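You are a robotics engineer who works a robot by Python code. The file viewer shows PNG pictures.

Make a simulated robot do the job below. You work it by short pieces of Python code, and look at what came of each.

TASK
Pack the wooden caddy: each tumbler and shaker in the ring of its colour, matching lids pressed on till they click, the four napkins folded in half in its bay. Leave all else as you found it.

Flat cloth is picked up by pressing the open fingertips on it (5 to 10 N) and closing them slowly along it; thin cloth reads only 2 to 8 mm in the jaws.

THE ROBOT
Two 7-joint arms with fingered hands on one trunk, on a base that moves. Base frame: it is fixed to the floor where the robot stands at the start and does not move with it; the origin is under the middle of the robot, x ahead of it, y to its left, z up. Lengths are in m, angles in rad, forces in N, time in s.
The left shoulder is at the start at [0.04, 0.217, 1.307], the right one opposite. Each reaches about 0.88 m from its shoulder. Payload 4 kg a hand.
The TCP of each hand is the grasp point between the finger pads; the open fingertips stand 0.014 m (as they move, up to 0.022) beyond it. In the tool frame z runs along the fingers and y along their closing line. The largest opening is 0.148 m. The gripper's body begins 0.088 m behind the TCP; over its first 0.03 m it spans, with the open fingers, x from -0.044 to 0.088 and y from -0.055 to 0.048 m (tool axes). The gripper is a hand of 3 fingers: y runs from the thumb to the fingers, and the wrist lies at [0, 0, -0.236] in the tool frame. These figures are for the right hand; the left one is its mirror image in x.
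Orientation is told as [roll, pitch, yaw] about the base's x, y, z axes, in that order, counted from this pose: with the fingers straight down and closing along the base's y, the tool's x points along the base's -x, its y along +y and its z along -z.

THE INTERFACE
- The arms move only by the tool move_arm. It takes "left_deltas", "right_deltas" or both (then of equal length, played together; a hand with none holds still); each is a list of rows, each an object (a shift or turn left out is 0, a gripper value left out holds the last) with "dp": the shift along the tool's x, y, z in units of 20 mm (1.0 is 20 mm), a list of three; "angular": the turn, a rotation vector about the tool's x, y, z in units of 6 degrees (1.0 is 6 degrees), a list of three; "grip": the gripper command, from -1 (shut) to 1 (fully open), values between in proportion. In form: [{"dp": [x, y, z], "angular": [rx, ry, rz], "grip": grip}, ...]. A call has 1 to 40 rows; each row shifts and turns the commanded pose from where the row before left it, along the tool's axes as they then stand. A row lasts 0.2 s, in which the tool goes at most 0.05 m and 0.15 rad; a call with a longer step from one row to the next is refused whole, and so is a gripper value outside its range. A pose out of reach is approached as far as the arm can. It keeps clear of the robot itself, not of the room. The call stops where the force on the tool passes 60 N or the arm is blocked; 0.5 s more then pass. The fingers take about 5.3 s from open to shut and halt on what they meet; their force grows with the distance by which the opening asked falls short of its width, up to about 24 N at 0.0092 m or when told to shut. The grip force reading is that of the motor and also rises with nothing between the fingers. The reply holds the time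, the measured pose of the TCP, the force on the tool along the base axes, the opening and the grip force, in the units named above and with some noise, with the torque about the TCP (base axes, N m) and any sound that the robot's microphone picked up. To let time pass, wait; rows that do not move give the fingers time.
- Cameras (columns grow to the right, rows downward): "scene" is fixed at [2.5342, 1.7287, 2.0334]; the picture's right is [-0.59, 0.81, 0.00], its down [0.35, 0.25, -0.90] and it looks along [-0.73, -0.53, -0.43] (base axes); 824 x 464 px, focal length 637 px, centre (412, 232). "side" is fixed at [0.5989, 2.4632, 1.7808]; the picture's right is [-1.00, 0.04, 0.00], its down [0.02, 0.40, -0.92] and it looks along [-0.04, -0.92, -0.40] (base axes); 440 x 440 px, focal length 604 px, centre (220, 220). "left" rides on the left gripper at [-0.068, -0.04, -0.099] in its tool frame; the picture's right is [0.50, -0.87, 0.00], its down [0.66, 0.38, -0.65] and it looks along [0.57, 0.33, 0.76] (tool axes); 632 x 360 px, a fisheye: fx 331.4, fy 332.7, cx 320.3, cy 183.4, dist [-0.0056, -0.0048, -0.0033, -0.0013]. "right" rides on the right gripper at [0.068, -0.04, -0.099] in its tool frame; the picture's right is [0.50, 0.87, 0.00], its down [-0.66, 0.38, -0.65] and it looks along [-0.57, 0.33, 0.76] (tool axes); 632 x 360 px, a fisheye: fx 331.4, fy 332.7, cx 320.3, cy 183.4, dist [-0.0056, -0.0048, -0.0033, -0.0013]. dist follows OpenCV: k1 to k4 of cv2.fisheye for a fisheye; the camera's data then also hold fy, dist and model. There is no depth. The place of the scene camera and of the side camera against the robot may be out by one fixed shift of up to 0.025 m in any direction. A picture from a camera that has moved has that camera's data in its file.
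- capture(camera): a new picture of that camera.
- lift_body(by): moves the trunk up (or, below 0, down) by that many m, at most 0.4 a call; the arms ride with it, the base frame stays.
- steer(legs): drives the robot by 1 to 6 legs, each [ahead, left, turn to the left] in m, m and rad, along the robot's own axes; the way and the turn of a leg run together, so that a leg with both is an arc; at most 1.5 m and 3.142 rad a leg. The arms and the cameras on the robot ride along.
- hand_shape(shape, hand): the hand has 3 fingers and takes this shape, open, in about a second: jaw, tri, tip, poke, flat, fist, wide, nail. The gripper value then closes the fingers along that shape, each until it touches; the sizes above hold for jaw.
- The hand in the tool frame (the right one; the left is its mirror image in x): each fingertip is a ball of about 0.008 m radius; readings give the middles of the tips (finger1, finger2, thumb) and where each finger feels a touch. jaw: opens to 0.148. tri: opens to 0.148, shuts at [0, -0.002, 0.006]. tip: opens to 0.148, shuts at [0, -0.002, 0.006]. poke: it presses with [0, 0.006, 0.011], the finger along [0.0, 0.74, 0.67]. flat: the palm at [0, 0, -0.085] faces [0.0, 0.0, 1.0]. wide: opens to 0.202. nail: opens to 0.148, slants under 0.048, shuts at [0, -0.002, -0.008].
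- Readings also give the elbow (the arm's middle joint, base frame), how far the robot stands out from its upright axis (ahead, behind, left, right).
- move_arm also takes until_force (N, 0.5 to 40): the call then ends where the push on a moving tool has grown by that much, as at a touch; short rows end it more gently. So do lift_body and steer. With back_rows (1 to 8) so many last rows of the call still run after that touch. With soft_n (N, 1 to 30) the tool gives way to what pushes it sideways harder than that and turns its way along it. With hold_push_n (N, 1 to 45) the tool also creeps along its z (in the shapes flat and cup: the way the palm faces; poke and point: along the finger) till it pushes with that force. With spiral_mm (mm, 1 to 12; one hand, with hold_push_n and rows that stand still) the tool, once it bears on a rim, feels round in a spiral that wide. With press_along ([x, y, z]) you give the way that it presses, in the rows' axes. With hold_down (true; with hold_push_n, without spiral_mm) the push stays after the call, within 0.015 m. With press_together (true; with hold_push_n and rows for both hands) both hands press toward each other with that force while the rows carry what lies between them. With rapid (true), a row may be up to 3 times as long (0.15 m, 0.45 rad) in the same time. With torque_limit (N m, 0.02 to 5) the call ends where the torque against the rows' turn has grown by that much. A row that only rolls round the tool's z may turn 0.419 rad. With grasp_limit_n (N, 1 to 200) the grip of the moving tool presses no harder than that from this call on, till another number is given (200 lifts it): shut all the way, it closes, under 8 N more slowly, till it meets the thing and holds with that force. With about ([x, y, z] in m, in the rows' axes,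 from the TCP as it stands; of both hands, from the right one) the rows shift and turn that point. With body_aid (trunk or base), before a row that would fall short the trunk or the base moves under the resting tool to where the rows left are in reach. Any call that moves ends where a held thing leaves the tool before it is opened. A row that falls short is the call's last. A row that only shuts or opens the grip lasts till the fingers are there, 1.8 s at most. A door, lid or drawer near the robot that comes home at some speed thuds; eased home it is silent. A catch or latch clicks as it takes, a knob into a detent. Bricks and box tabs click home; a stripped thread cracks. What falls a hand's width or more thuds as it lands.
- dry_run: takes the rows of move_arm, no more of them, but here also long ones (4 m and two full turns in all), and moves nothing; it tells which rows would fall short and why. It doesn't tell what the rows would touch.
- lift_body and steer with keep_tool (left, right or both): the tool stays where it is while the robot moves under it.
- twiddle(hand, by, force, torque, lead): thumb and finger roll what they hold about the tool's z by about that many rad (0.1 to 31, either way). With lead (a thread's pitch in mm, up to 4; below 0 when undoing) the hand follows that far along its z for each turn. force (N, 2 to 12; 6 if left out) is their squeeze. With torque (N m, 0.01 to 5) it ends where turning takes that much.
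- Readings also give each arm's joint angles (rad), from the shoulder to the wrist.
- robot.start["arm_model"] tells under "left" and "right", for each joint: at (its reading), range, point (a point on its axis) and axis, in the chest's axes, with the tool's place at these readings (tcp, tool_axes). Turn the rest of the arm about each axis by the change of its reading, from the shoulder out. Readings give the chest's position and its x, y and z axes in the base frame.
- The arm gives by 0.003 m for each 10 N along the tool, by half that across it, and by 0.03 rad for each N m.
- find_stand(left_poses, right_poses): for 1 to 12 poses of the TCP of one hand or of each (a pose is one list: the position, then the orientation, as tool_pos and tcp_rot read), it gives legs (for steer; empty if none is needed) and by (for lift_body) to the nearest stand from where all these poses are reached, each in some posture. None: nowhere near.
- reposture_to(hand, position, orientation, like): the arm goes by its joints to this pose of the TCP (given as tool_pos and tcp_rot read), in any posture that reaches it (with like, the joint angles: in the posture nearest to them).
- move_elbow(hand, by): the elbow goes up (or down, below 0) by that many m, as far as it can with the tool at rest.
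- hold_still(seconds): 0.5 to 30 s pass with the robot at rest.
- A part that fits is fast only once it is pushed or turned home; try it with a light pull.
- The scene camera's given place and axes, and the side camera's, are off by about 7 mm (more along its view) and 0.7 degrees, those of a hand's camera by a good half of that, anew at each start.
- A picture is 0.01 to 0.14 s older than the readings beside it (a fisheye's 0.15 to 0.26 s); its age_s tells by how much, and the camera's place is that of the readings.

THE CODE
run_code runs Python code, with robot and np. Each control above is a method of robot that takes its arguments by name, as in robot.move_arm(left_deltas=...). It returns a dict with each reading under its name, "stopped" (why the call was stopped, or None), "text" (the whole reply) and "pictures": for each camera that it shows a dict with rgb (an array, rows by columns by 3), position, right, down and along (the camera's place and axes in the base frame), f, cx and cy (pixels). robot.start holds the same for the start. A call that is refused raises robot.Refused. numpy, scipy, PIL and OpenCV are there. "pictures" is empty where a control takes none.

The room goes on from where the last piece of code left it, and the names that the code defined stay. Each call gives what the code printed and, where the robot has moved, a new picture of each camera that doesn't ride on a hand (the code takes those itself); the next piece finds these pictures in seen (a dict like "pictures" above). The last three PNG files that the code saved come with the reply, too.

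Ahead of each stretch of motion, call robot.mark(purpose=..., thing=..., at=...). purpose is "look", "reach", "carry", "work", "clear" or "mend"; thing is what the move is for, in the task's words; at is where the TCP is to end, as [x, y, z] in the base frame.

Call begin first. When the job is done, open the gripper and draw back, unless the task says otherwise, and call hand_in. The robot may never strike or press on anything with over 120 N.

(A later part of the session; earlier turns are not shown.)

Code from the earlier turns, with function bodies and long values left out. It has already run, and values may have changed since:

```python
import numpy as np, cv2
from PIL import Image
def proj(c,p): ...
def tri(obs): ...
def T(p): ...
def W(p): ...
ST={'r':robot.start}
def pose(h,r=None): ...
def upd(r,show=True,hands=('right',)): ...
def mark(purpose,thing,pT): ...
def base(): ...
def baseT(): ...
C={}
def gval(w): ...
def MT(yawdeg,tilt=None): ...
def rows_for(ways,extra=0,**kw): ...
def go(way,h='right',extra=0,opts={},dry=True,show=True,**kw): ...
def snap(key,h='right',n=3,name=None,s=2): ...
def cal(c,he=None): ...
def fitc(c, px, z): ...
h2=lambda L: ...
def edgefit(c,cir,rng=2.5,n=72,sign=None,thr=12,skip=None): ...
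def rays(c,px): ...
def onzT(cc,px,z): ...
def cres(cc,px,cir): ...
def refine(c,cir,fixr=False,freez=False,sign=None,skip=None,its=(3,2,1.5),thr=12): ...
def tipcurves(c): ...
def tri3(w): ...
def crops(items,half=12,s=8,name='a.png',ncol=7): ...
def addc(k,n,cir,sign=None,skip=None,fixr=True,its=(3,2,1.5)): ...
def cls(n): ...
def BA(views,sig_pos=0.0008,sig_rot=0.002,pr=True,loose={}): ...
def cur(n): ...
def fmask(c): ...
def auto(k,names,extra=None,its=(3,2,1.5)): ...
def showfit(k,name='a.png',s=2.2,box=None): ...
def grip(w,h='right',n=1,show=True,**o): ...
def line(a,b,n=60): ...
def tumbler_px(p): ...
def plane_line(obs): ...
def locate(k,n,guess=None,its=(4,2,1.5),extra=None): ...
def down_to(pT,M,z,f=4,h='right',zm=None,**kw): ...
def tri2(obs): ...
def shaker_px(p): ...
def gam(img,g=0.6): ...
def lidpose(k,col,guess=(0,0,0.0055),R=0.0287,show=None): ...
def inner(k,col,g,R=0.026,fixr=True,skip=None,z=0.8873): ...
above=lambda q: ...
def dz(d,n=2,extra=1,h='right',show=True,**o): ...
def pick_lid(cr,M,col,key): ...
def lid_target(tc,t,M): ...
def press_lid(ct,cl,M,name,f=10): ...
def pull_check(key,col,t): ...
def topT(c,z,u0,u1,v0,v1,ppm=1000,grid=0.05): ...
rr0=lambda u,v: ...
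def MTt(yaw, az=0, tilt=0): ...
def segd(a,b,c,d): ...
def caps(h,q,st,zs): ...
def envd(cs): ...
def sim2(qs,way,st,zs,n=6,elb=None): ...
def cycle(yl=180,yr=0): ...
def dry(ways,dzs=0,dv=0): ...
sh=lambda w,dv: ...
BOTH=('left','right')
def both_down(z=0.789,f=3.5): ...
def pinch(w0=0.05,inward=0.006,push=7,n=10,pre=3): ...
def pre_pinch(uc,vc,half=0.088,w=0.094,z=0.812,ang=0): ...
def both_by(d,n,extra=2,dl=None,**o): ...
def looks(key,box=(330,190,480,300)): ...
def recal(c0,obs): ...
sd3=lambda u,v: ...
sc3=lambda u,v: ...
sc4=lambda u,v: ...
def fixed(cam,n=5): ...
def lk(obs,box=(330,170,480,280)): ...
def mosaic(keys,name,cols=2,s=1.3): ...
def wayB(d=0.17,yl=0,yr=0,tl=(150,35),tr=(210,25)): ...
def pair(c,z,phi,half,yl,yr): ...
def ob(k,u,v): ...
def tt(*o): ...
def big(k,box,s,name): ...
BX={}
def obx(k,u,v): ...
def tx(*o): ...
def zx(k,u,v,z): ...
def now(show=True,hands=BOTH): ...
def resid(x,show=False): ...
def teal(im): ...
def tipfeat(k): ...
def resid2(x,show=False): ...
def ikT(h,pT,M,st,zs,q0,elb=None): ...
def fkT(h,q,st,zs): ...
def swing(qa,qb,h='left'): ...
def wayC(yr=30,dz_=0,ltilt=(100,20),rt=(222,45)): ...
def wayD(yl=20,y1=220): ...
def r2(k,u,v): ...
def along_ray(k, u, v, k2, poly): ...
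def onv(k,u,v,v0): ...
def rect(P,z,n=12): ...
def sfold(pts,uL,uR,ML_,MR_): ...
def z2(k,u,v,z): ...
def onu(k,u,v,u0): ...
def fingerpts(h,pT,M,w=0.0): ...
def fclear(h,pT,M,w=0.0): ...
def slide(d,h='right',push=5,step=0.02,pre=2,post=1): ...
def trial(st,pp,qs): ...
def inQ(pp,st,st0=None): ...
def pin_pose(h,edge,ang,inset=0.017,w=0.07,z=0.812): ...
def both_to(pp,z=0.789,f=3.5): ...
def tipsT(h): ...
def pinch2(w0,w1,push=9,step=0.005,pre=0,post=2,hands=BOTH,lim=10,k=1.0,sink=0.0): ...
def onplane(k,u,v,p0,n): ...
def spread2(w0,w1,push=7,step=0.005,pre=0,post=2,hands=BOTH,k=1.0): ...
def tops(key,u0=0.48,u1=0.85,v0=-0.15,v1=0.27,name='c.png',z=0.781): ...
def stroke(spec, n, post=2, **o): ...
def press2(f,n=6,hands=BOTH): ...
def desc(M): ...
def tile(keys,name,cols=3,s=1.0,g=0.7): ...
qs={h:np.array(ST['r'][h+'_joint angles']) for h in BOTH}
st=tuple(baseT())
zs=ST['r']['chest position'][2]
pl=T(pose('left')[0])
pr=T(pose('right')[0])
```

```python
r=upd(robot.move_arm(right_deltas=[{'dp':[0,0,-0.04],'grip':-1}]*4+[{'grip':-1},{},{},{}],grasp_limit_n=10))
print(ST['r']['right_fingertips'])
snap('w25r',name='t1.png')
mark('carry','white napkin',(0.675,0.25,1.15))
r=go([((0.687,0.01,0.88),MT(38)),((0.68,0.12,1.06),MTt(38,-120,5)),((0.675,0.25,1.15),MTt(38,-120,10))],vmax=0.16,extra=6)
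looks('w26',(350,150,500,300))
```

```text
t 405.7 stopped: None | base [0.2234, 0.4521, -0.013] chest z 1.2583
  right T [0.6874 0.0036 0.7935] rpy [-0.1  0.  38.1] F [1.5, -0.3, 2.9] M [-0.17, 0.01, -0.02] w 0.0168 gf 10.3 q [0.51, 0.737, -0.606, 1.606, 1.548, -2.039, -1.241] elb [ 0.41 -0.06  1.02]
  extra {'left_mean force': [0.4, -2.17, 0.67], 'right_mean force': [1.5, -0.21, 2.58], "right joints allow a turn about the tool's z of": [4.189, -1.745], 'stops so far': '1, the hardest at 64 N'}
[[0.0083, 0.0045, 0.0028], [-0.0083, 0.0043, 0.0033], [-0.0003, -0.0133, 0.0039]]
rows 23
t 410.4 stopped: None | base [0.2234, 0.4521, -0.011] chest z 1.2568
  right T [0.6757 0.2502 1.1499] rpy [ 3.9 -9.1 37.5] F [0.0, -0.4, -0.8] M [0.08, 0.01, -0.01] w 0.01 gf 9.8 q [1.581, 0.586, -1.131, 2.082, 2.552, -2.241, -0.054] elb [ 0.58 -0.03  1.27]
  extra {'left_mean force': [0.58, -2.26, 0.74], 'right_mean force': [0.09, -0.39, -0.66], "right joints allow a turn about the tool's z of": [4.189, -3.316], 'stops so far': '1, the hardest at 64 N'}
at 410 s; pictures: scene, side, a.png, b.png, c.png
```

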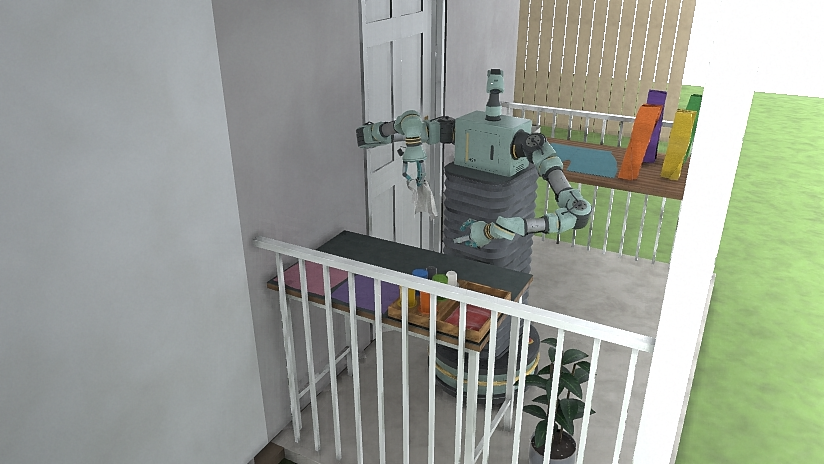

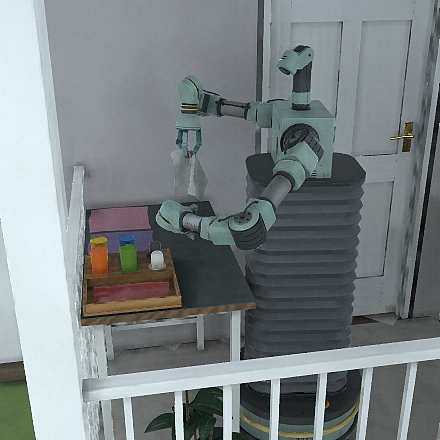

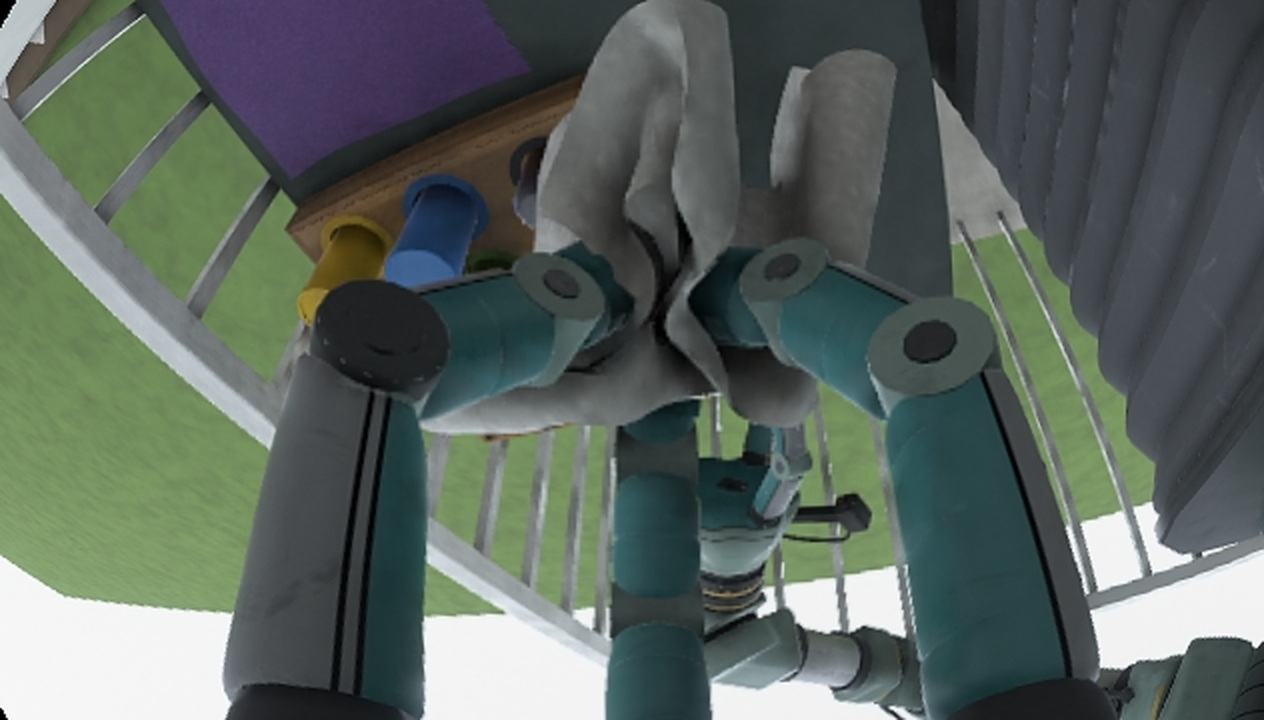

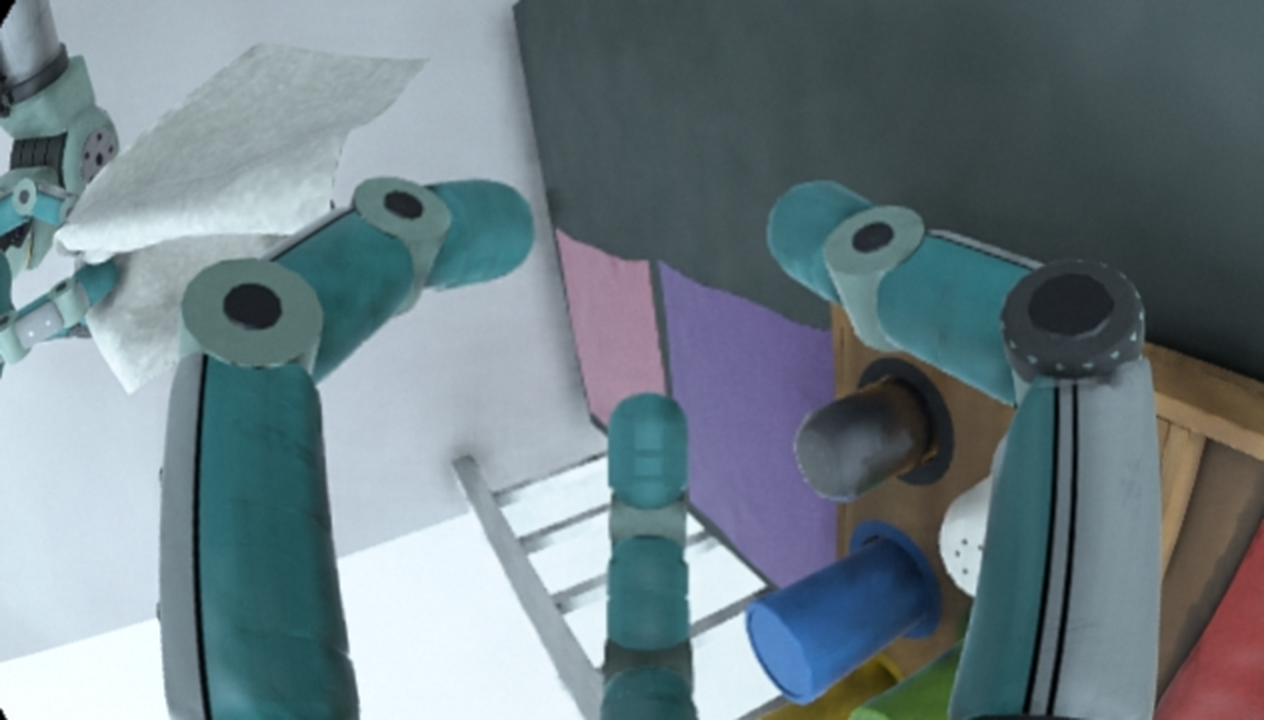

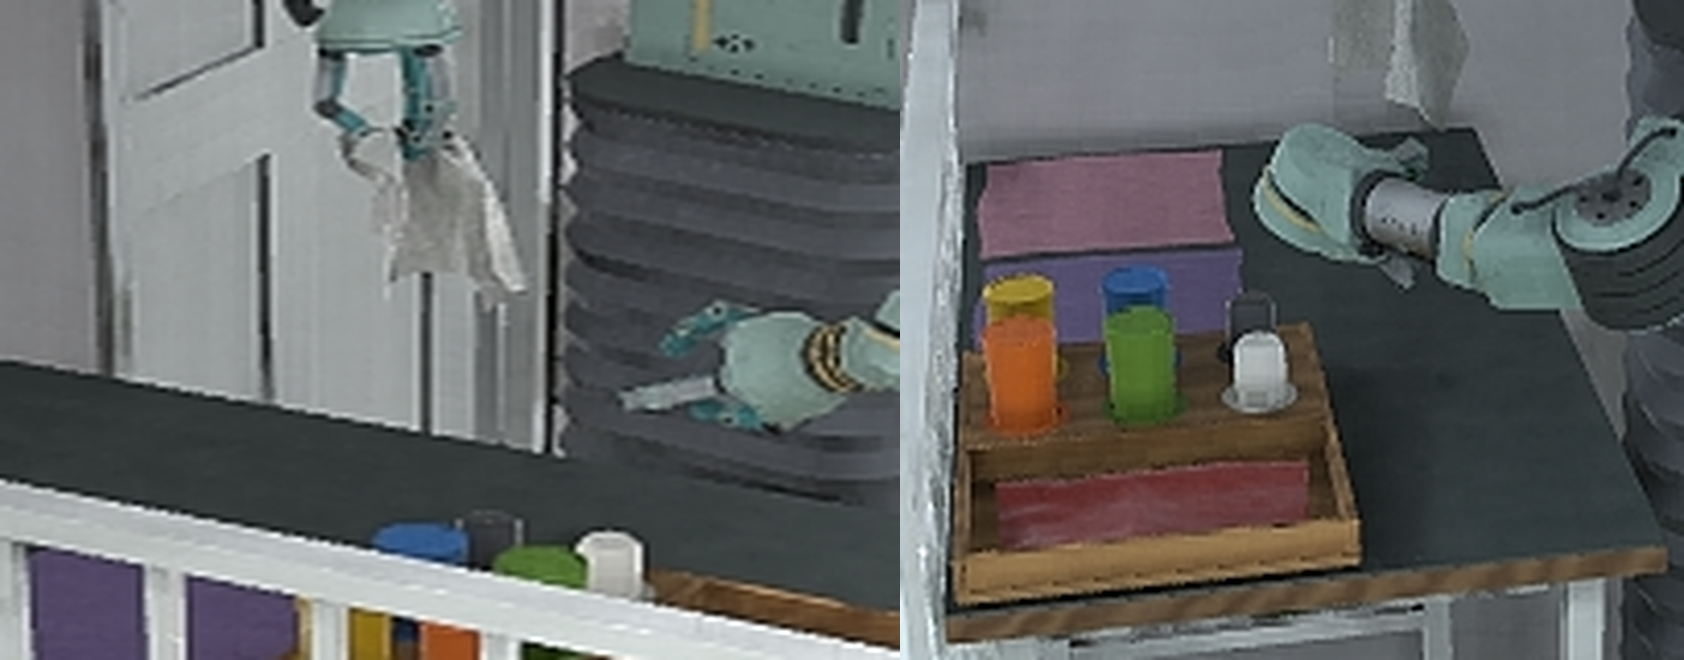

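```python
def view(k,box,s,name,pts=None):
    im=Image.fromarray(C[k]['rgb']).crop(box); a=np.array(im.resize((im.width*s,im.height*s),Image.BICUBIC)).astype(float)
    lo,hi=np.percentile(a,1),np.percentile(a,99.5); a=(255*np.clip((a-lo)/(hi-lo),0,1)).astype(np.uint8).copy(); BX[k]=(box,s)
    for p in (pts if pts is not None else []):
        uv=(proj(cal(C[k]),W(p))+0.5-np.array(box[:2]))*s-0.5; cv2.drawMarker(a,tuple(int(round(x)) for x in uv),(255,0,0),cv2.MARKER_CROSS,11,1)
    if name: Image.fromarray(a).save(name)
    return a
tp=list(tipsT('right'))+list(tipsT('left'))
a=view('w26s',(390,155,480,255),9,None,tp); b=view('w26d',(150,125,230,225),9,None,tp)
Image.fromarray(np.hstack([a,b])).save('a.png')
view('w26l',(0,0,280,210),4,'b.png');
```

```text
at 410 s; pictures: a.png, b.png
```

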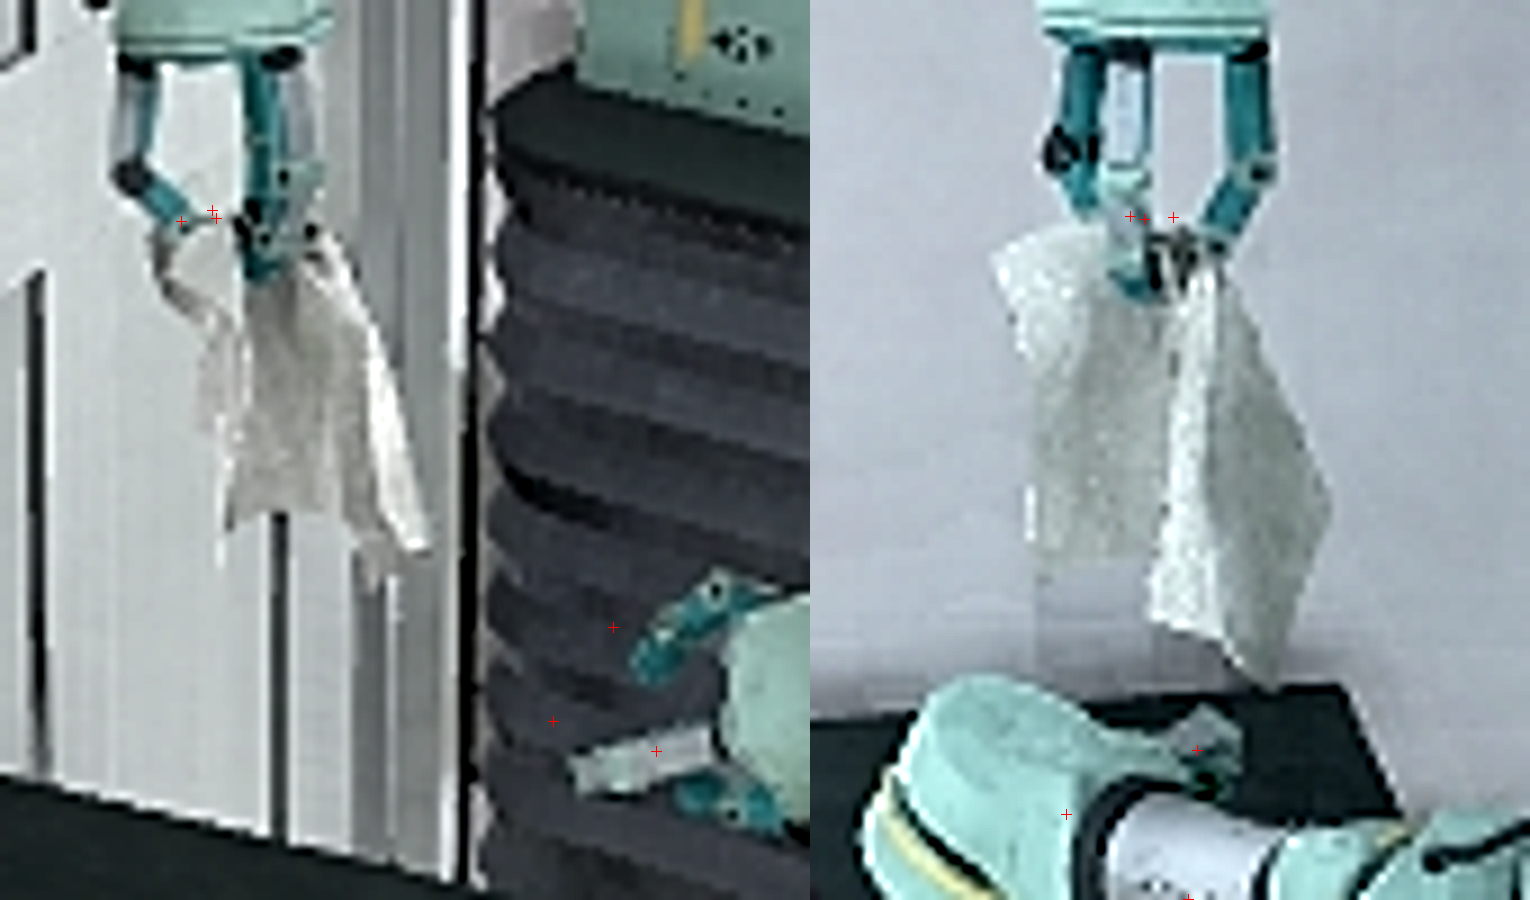

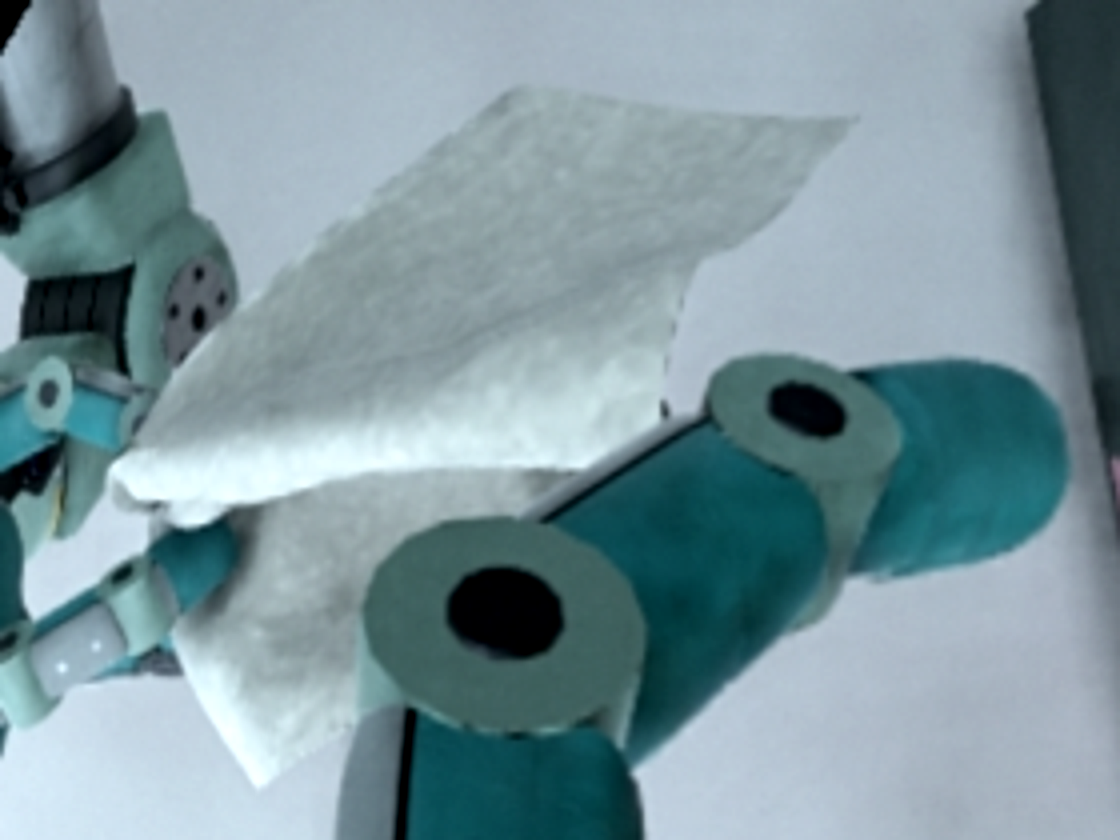

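```python
print('corner',tx(('w26l',857,118),('w26s',390,615),('w26d',1270-810,690)),tx(('w26l',857,118),('w26d',1270-810,690)),tx(('w26l',857,118),('w26s',390,615)))
print('edge near',tx(('w26l',515,88),('w26d',1333-810,510)))
print('edge kink',tx(('w26l',697,262),('w26d',1222-810,640)))
print('edge far',tx(('w26l',668,410),('w26d',1152-810,612),('w26s',428,550)))
p,M=pose('left'); print(np.round(T(cal(C['w26l'])['position']),3))
```

```text
corner ([0.638, 0.305, 0.976], 2.6) ([0.635, 0.292, 0.975], 0.7) ([0.638, 0.306, 0.974], 5.3)
edge near ([0.606, 0.275, 1.046], 0.3)
edge kink ([0.66, 0.333, 1.015], 1.7)
edge far ([0.686, 0.346, 1.029], 6.9)
[0.67  0.575 1.022]
at 410 s; pictures: none, as the robot has not moved
```

```python
Mg=MTt(178,58,72); tg=np.array([0.637,0.304,0.999])-Mg[:,2]*0.006
mark('reach','white napkin corner',tg)
r=go([(tg-Mg[:,2]*0.075,Mg,0.05)],h='left',vmax=0.15,extra=3)
looks('w27',(370,150,490,238))
```

```text
rows 9
t 412.3 stopped: None | base [0.2234, 0.4521, -0.013] chest z 1.2568
  left T [0.6779 0.3687 1.0243] rpy [ 69.2 -28.5 158.2] F [-0.2, -2.7, 0.6] M [0.27, -0.07, -0.18] w 0.05 gf 0.0 q [0.941, 0.672, -1.122, 1.716, 2.642, -1.33, -0.412] elb [0.64 0.79 1.09]
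  extra {'left_mean force': [-0.1, -2.77, 0.51], 'right_mean force': [0.12, -0.42, -0.74], "left joints allow a turn about the tool's z of": [3.84, -3.665], 'stops so far': '1, the hardest at 64 N'}
at 412 s; pictures: scene, side, a.png, b.png, c.png
```

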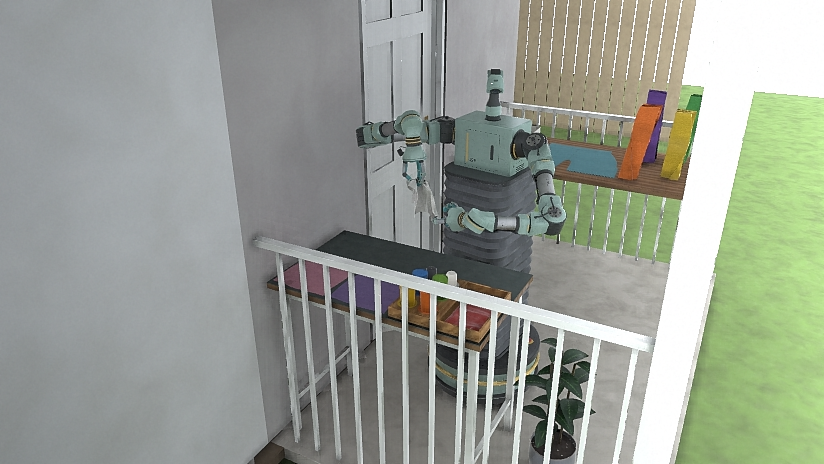

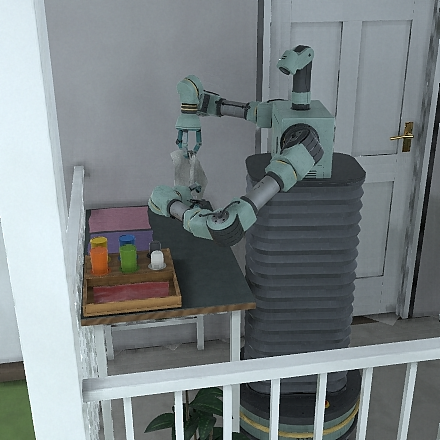

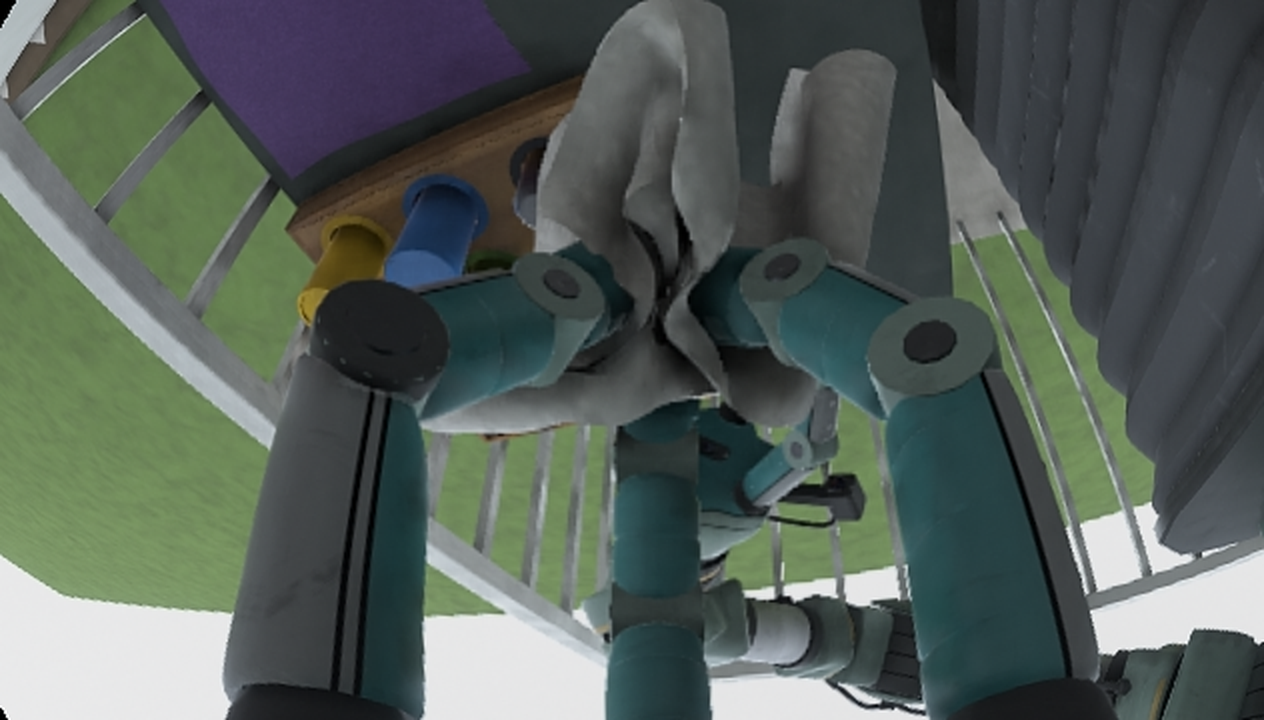

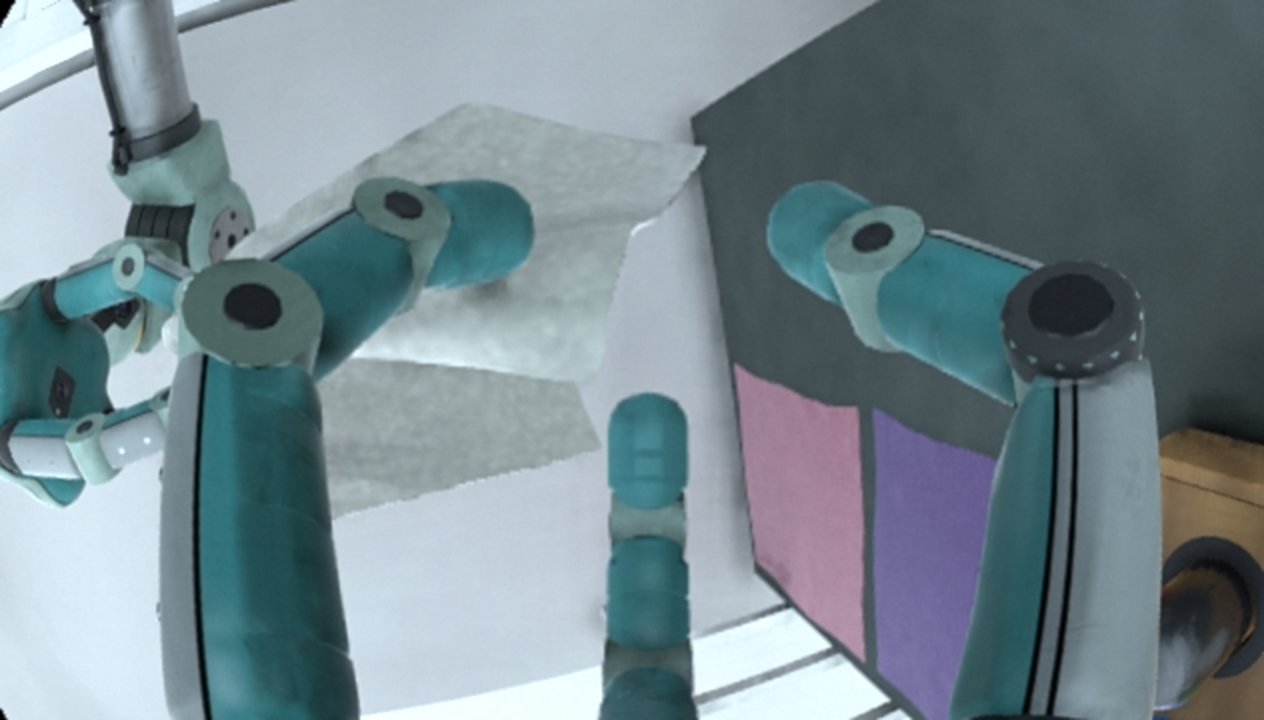

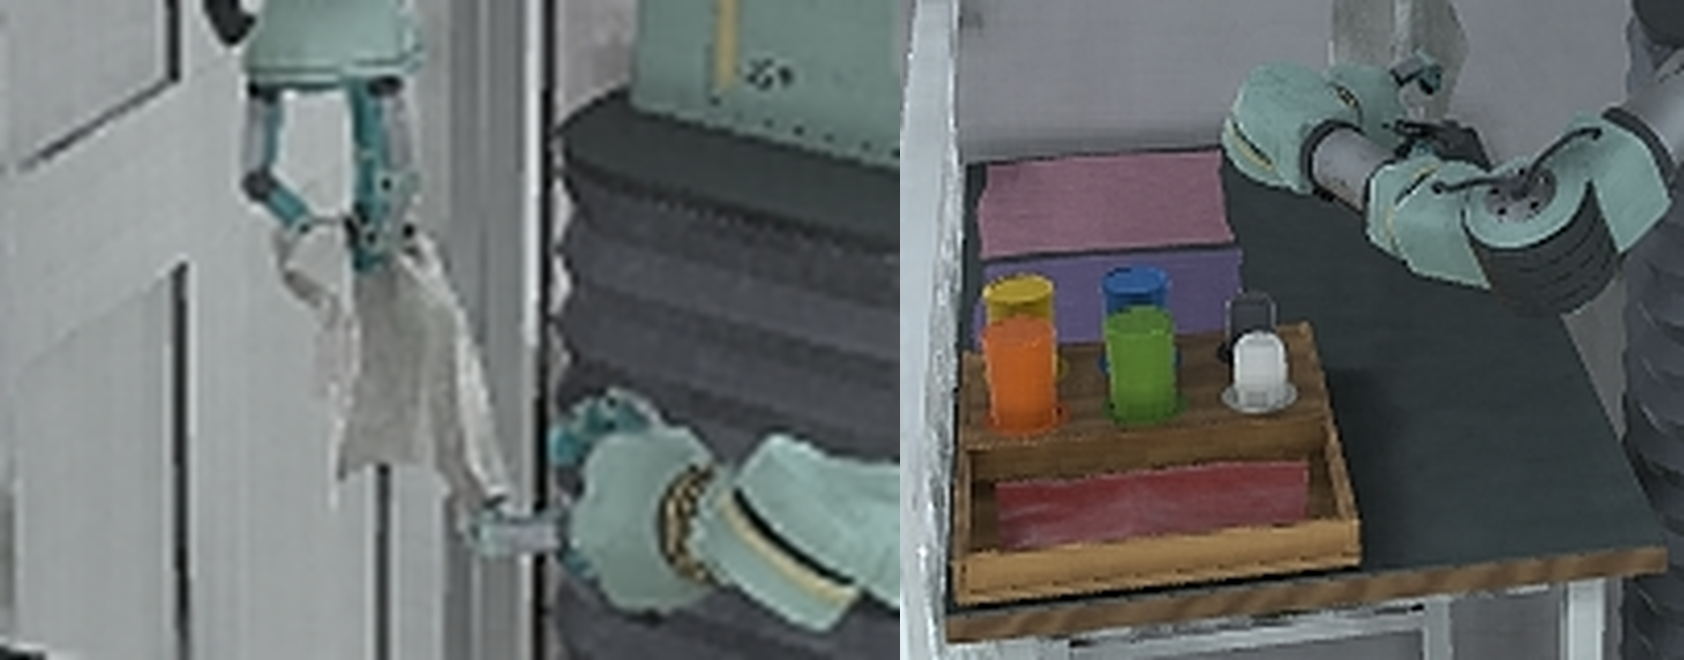

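```python
def t2(*o):
    p,e=tri([r2(*x) for x in o]); return np.round(T(p),4),float(np.round(np.abs(e).max(),1))
cn=t2(('w26l',428.5,59),('w27l',706,147)); print('corner',cn)
print('near edge',t2(('w26l',257,44),('w27l',465,103)))
print('kink',t2(('w26l',348,131),('w27l',631,232)))
print('far edge',t2(('w26l',334,205),('w27l',596,382)))
print(tipsT('left').tolist())
```

```text
corner (array([0.6351, 0.2909, 0.9751]), 1.0)
near edge (array([0.6053, 0.2679, 1.0462]), 0.6)
kink (array([0.6593, 0.3355, 1.0155]), 1.8)
far edge (array([0.6859, 0.3503, 1.0292]), 11.8)
[[0.6569, 0.3646, 1.0488], [0.7029, 0.346, 1.0225], [0.6658, 0.3804, 0.995]]
at 412 s; pictures: none, as the robot has not moved
```

```python
Mg=MTt(176,56,72); tg=np.array([0.635,0.298,1.000])-Mg[:,2]*0.006
mark('reach','white napkin corner',tg)
r=go([(tg,Mg,0.04)],h='left',vmax=0.07,extra=0)
r=upd(robot.move_arm(left_deltas=[{'grip':-1},{},{},{}],grasp_limit_n=10),True,('left',))
looks('w28',(370,150,490,238))
```

```text
rows 7
t 414.2 stopped: None | base [0.2234, 0.4521, -0.011] chest z 1.2592
  left T [0.6382 0.3031 1.0015] rpy [ 69.7 -28.5 155.9] F [0.1, -2.9, 1.1] M [0.36, -0.09, -0.23] w 0.0392 gf 0.1 q [0.906, 0.531, -1.189, 1.74, 2.48, -1.192, -0.403] elb [0.64 0.74 1.06]
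  extra {"left joints allow a turn about the tool's z of": [3.665, -3.84], 'stops so far': '1, the hardest at 64 N'}
t 416.9 stopped: None | base [0.2234, 0.4521, -0.013] chest z 1.2592
  left T [0.6382 0.3032 1.0016] rpy [ 69.7 -28.4 155.9] F [-0.4, -2.8, 0.8] M [0.3, -0.09, -0.15] w 0.0 gf 10.1 q [0.906, 0.531, -1.19, 1.74, 2.48, -1.19, -0.403] elb [0.64 0.74 1.06]
  extra {'left_mean force': [-0.25, -2.77, 1.07], 'right_mean force': [0.41, -0.02, -0.82], "left joints allow a turn about the tool's z of": [3.665, -3.84], 'stops so far': '1, the hardest at 64 N'}
at 417 s; pictures: scene, side, a.png, b.png, c.png
```

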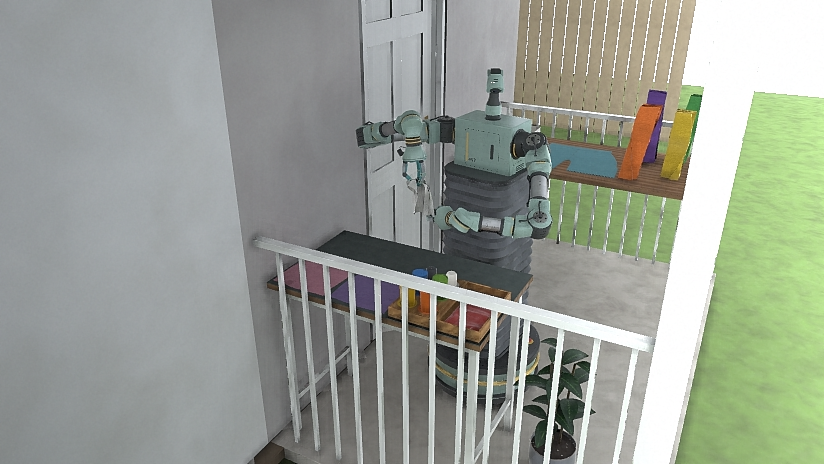

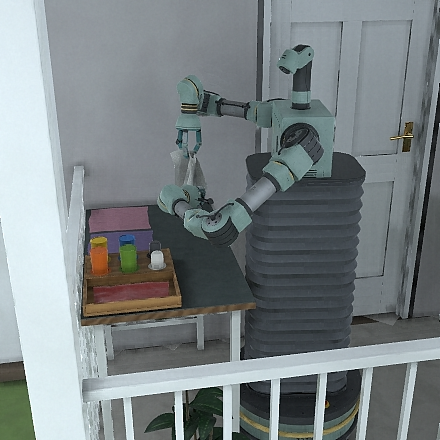

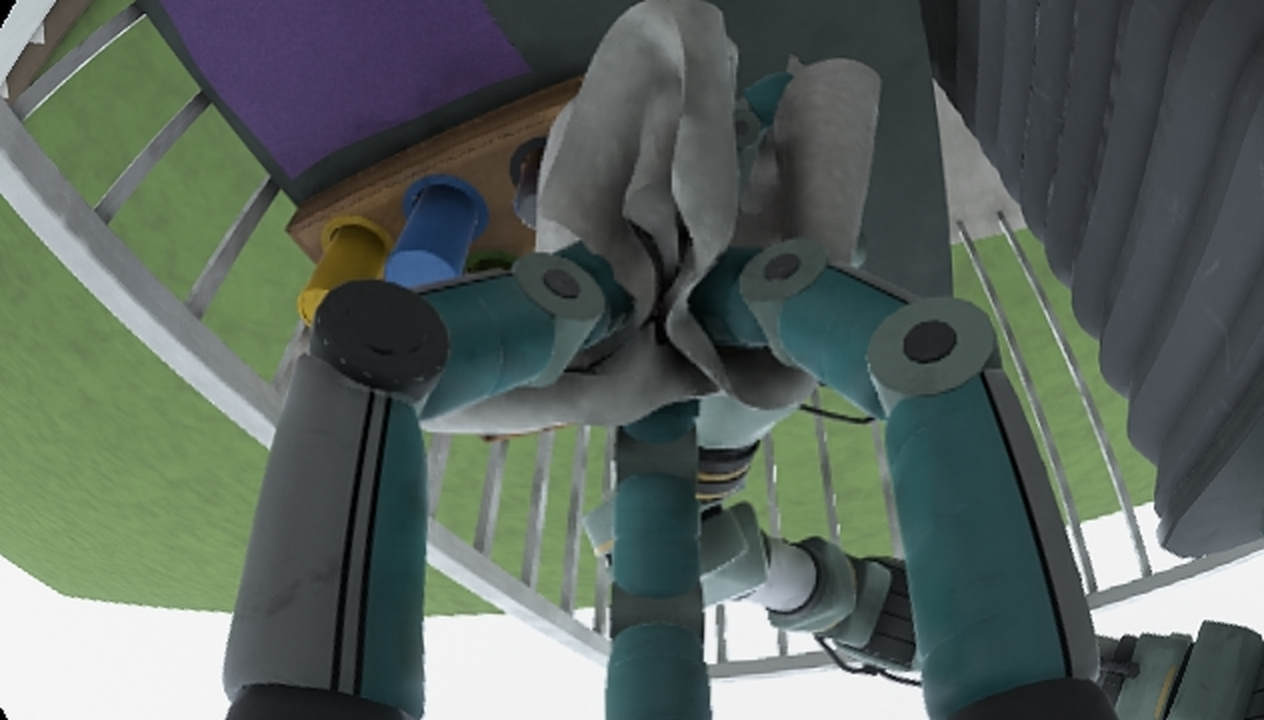

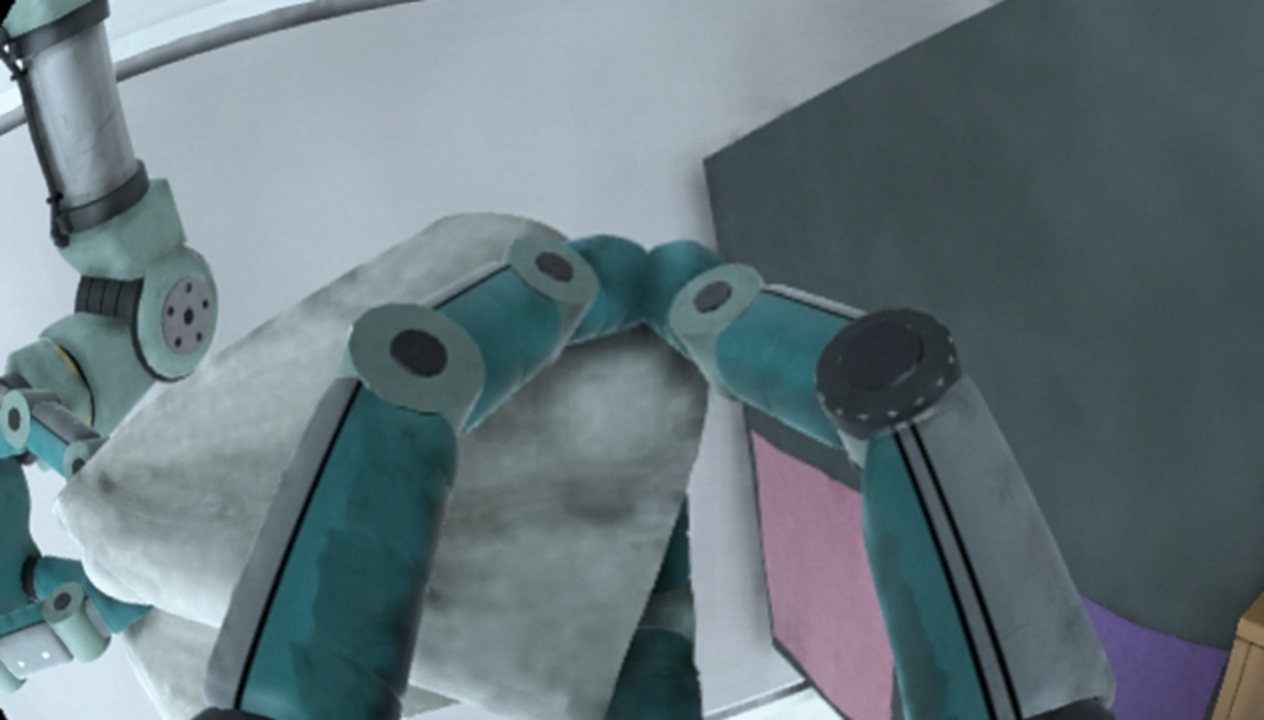

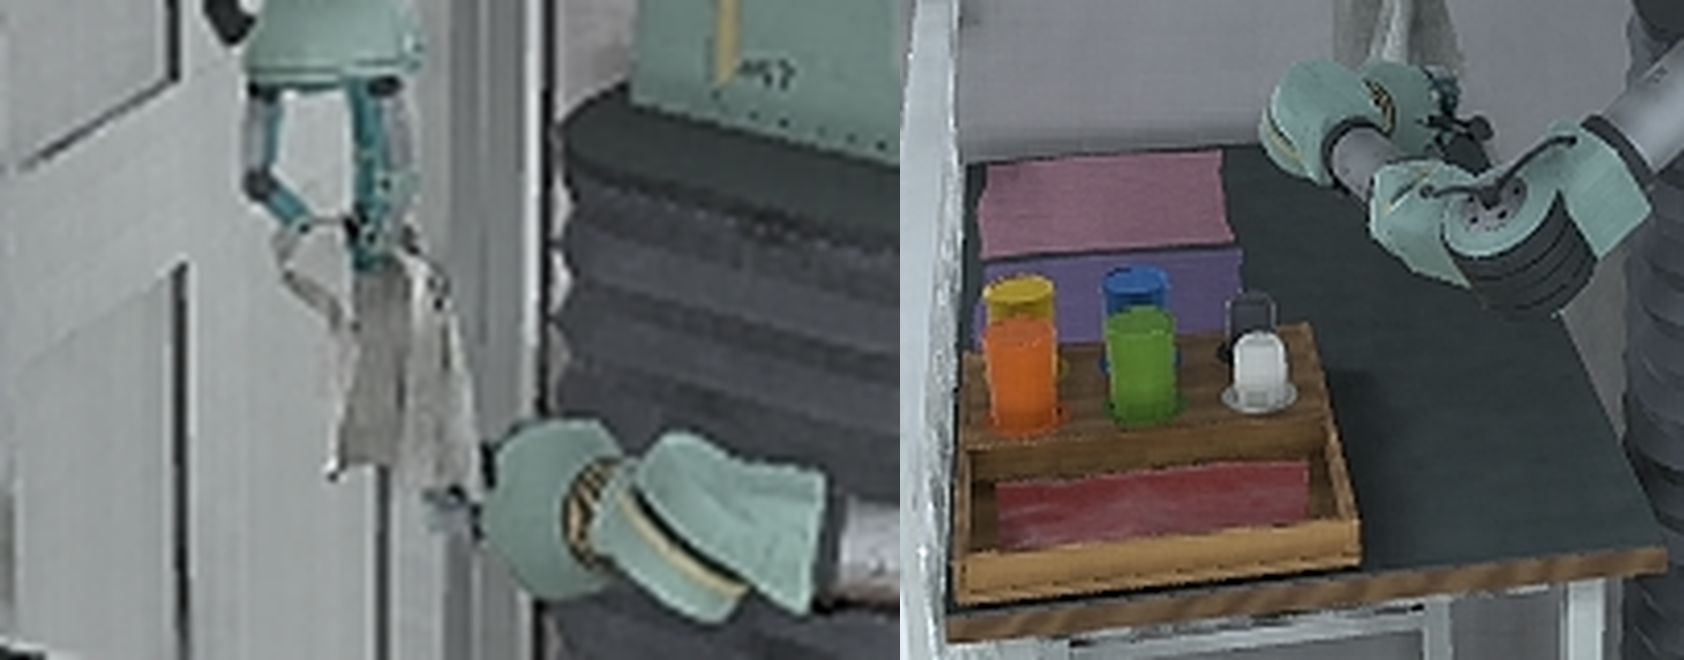

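```python
def cur(): return {h:np.array(ST['r'][h+'_joint angles']) for h in BOTH}
st=tuple(baseT()); zs=ST['r']['chest position'][2]
A1={'left':((0.655,0.37,1.08),MTt(176,65,50)),'right':((0.665,0.255,1.14),MTt(45,-110,25))}
A2={'left':((0.67,0.41,1.19),MTt(176,80,14)),'right':((0.655,0.305,1.10),MTt(52,-105,48))}
A3={'left':((0.67,0.41,1.19),MTt(176,80,14)),'right':((0.625,0.255,1.03),MTt(50,-115,65))}
q=sim2(cur(),[('a1',A1),('a2',A2),('a3',A3)],st,zs)
for A in (A1,A2): print(np.linalg.norm(np.array(A['left'][0])-A['right'][0]))
print(np.linalg.norm(pose('left')[0]-pose('right')[0]))
print(dry({h:[A1[h],A2[h],A3[h]] for h in BOTH}))
```

```text
a1 arms 0.068 fing-fing
    left  [ 1.28  0.74 -1.28  2.08  2.26 -1.2   0.04] err 0.000 mg 0.44(j4) elb [0.67 0.8  1.19] 0.159 fing-cup
    right [ 1.3   0.66 -0.84  2.19  2.41 -2.13 -0.3 ] err 0.000 mg 0.32(j4) elb [ 0.55 -0.06  1.2 ] 0.12 up-wall
a2 arms 0.05 fing-fing
    left  [ 1.96  0.57 -1.51  2.05  2.52 -1.69  0.54] err 0.000 mg 0.34(j5) elb [0.68 0.74 1.38] 0.236 fing-cup
    right [ 0.79  0.55 -0.46  2.31  2.13 -1.94 -0.66] err 0.000 mg 0.21(j4) elb [ 0.5  -0.02  1.05] 0.121 up-wall
a3 arms 0.09 fing-fing
    left  [ 1.96  0.57 -1.51  2.05  2.52 -1.69  0.54] err 0.000 mg 0.34(j5) elb [0.68 0.74 1.38] 0.329 fing-cup
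    right [ 0.13  0.45  0.05  2.37  2.01 -1.8  -1.27] err 0.000 mg 0.14(j4) elb [0.34 0.02 0.94] 0.153 up-wall
0.13009611831257678
0.13910427743243545
0.16194780023204997
every row is in reach
left fingertips at the last pose, as now bent (base frame): [[0.599, 0.495, 1.184], [0.613, 0.493, 1.184], [0.604, 0.504, 1.182]]
right fingertips at the last pose, as now bent (base frame): [[0.576, 0.345, 1.022], [0.583, 0.35, 1.036], [0.594, 0.342, 1.025]]
at 417 s; pictures: scene, side
```

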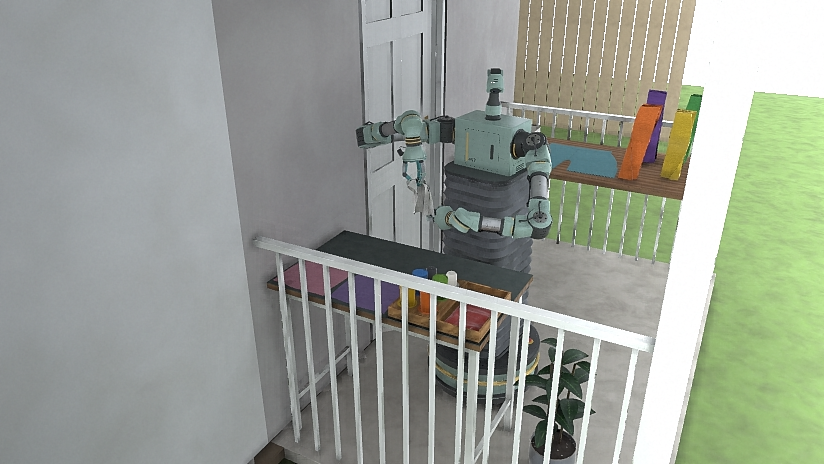

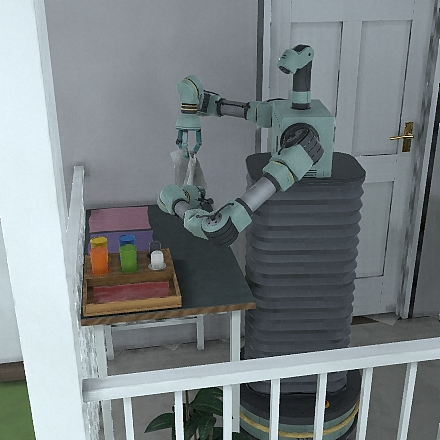

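```python
A2={'left':((0.69,0.41,1.20),MTt(176,80,14)),'right':((0.68,0.305,1.11),MTt(52,-105,48))}
mark('work','white napkin',A2['left'][0])
r=go({h:[A1[h],A2[h]] for h in BOTH},vmax=0.13,wmax=0.55,extra=1)
snap('w29l','left',name='t1.png')
mark('clear','white napkin',(0.68,0.235,1.04))
r=grip(0.06,'right',show=False)
r=go([((0.678,0.27,1.125),MTt(55,-103,52),0.06),((0.68,0.22,1.10),MTt(58,-102,58),0.055),((0.68,0.215,1.04),MTt(60,-100,65),0.05)],h='right',vmax=0.12,extra=8)
looks('w30',(370,140,520,290))
```

```text
rows 13
t 419.8 stopped: None | base [0.2234, 0.4521, -0.013] chest z 1.2583
  left T [0.6897 0.4096 1.2003] rpy [  13.8   -1.4 -184.3] F [0.0, -0.6, -0.4] M [0.07, -0.02, -0.02] w 0.0 gf 10.7 q [1.969, 0.552, -1.508, 1.969, 2.555, -1.735, 0.492] elb [0.68 0.74 1.39]
  right T [0.6807 0.3049 1.1102] rpy [ 23.3 -43.3  42.4] F [1.7, -2.6, -2.0] M [0.56, 0.19, 0.26] w 0.01 gf 10.4 q [0.827, 0.513, -0.45, 2.231, 2.155, -1.988, -0.66] elb [ 0.52 -0.01  1.06]
  extra {"left joints allow a turn about the tool's z of": [4.189, -3.316], "right joints allow a turn about the tool's z of": [4.014, -2.793], 'stops so far': '1, the hardest at 64 N'}
rows 17
t 425.0 stopped: None | base [0.2234, 0.4521, -0.013] chest z 1.2584
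  right T [0.6796 0.2151 1.0398] rpy [ 36.6 -58.3  38.8] F [2.2, -2.6, -2.2] M [0.54, 0.17, 0.39] w 0.048 gf 0.0 q [0.4, 0.508, -0.021, 1.96, 2.377, -2.023, -1.354] elb [ 0.41 -0.    0.98]
  extra {'left_mean force': [0.06, -0.59, -0.66], 'right_mean force': [2.3, -2.79, -2.15], "right joints allow a turn about the tool's z of": [5.585, -2.269], 'stops so far': '1, the hardest at 64 N'}
at 428 s; pictures: scene, side, a.png, b.png, c.png
```

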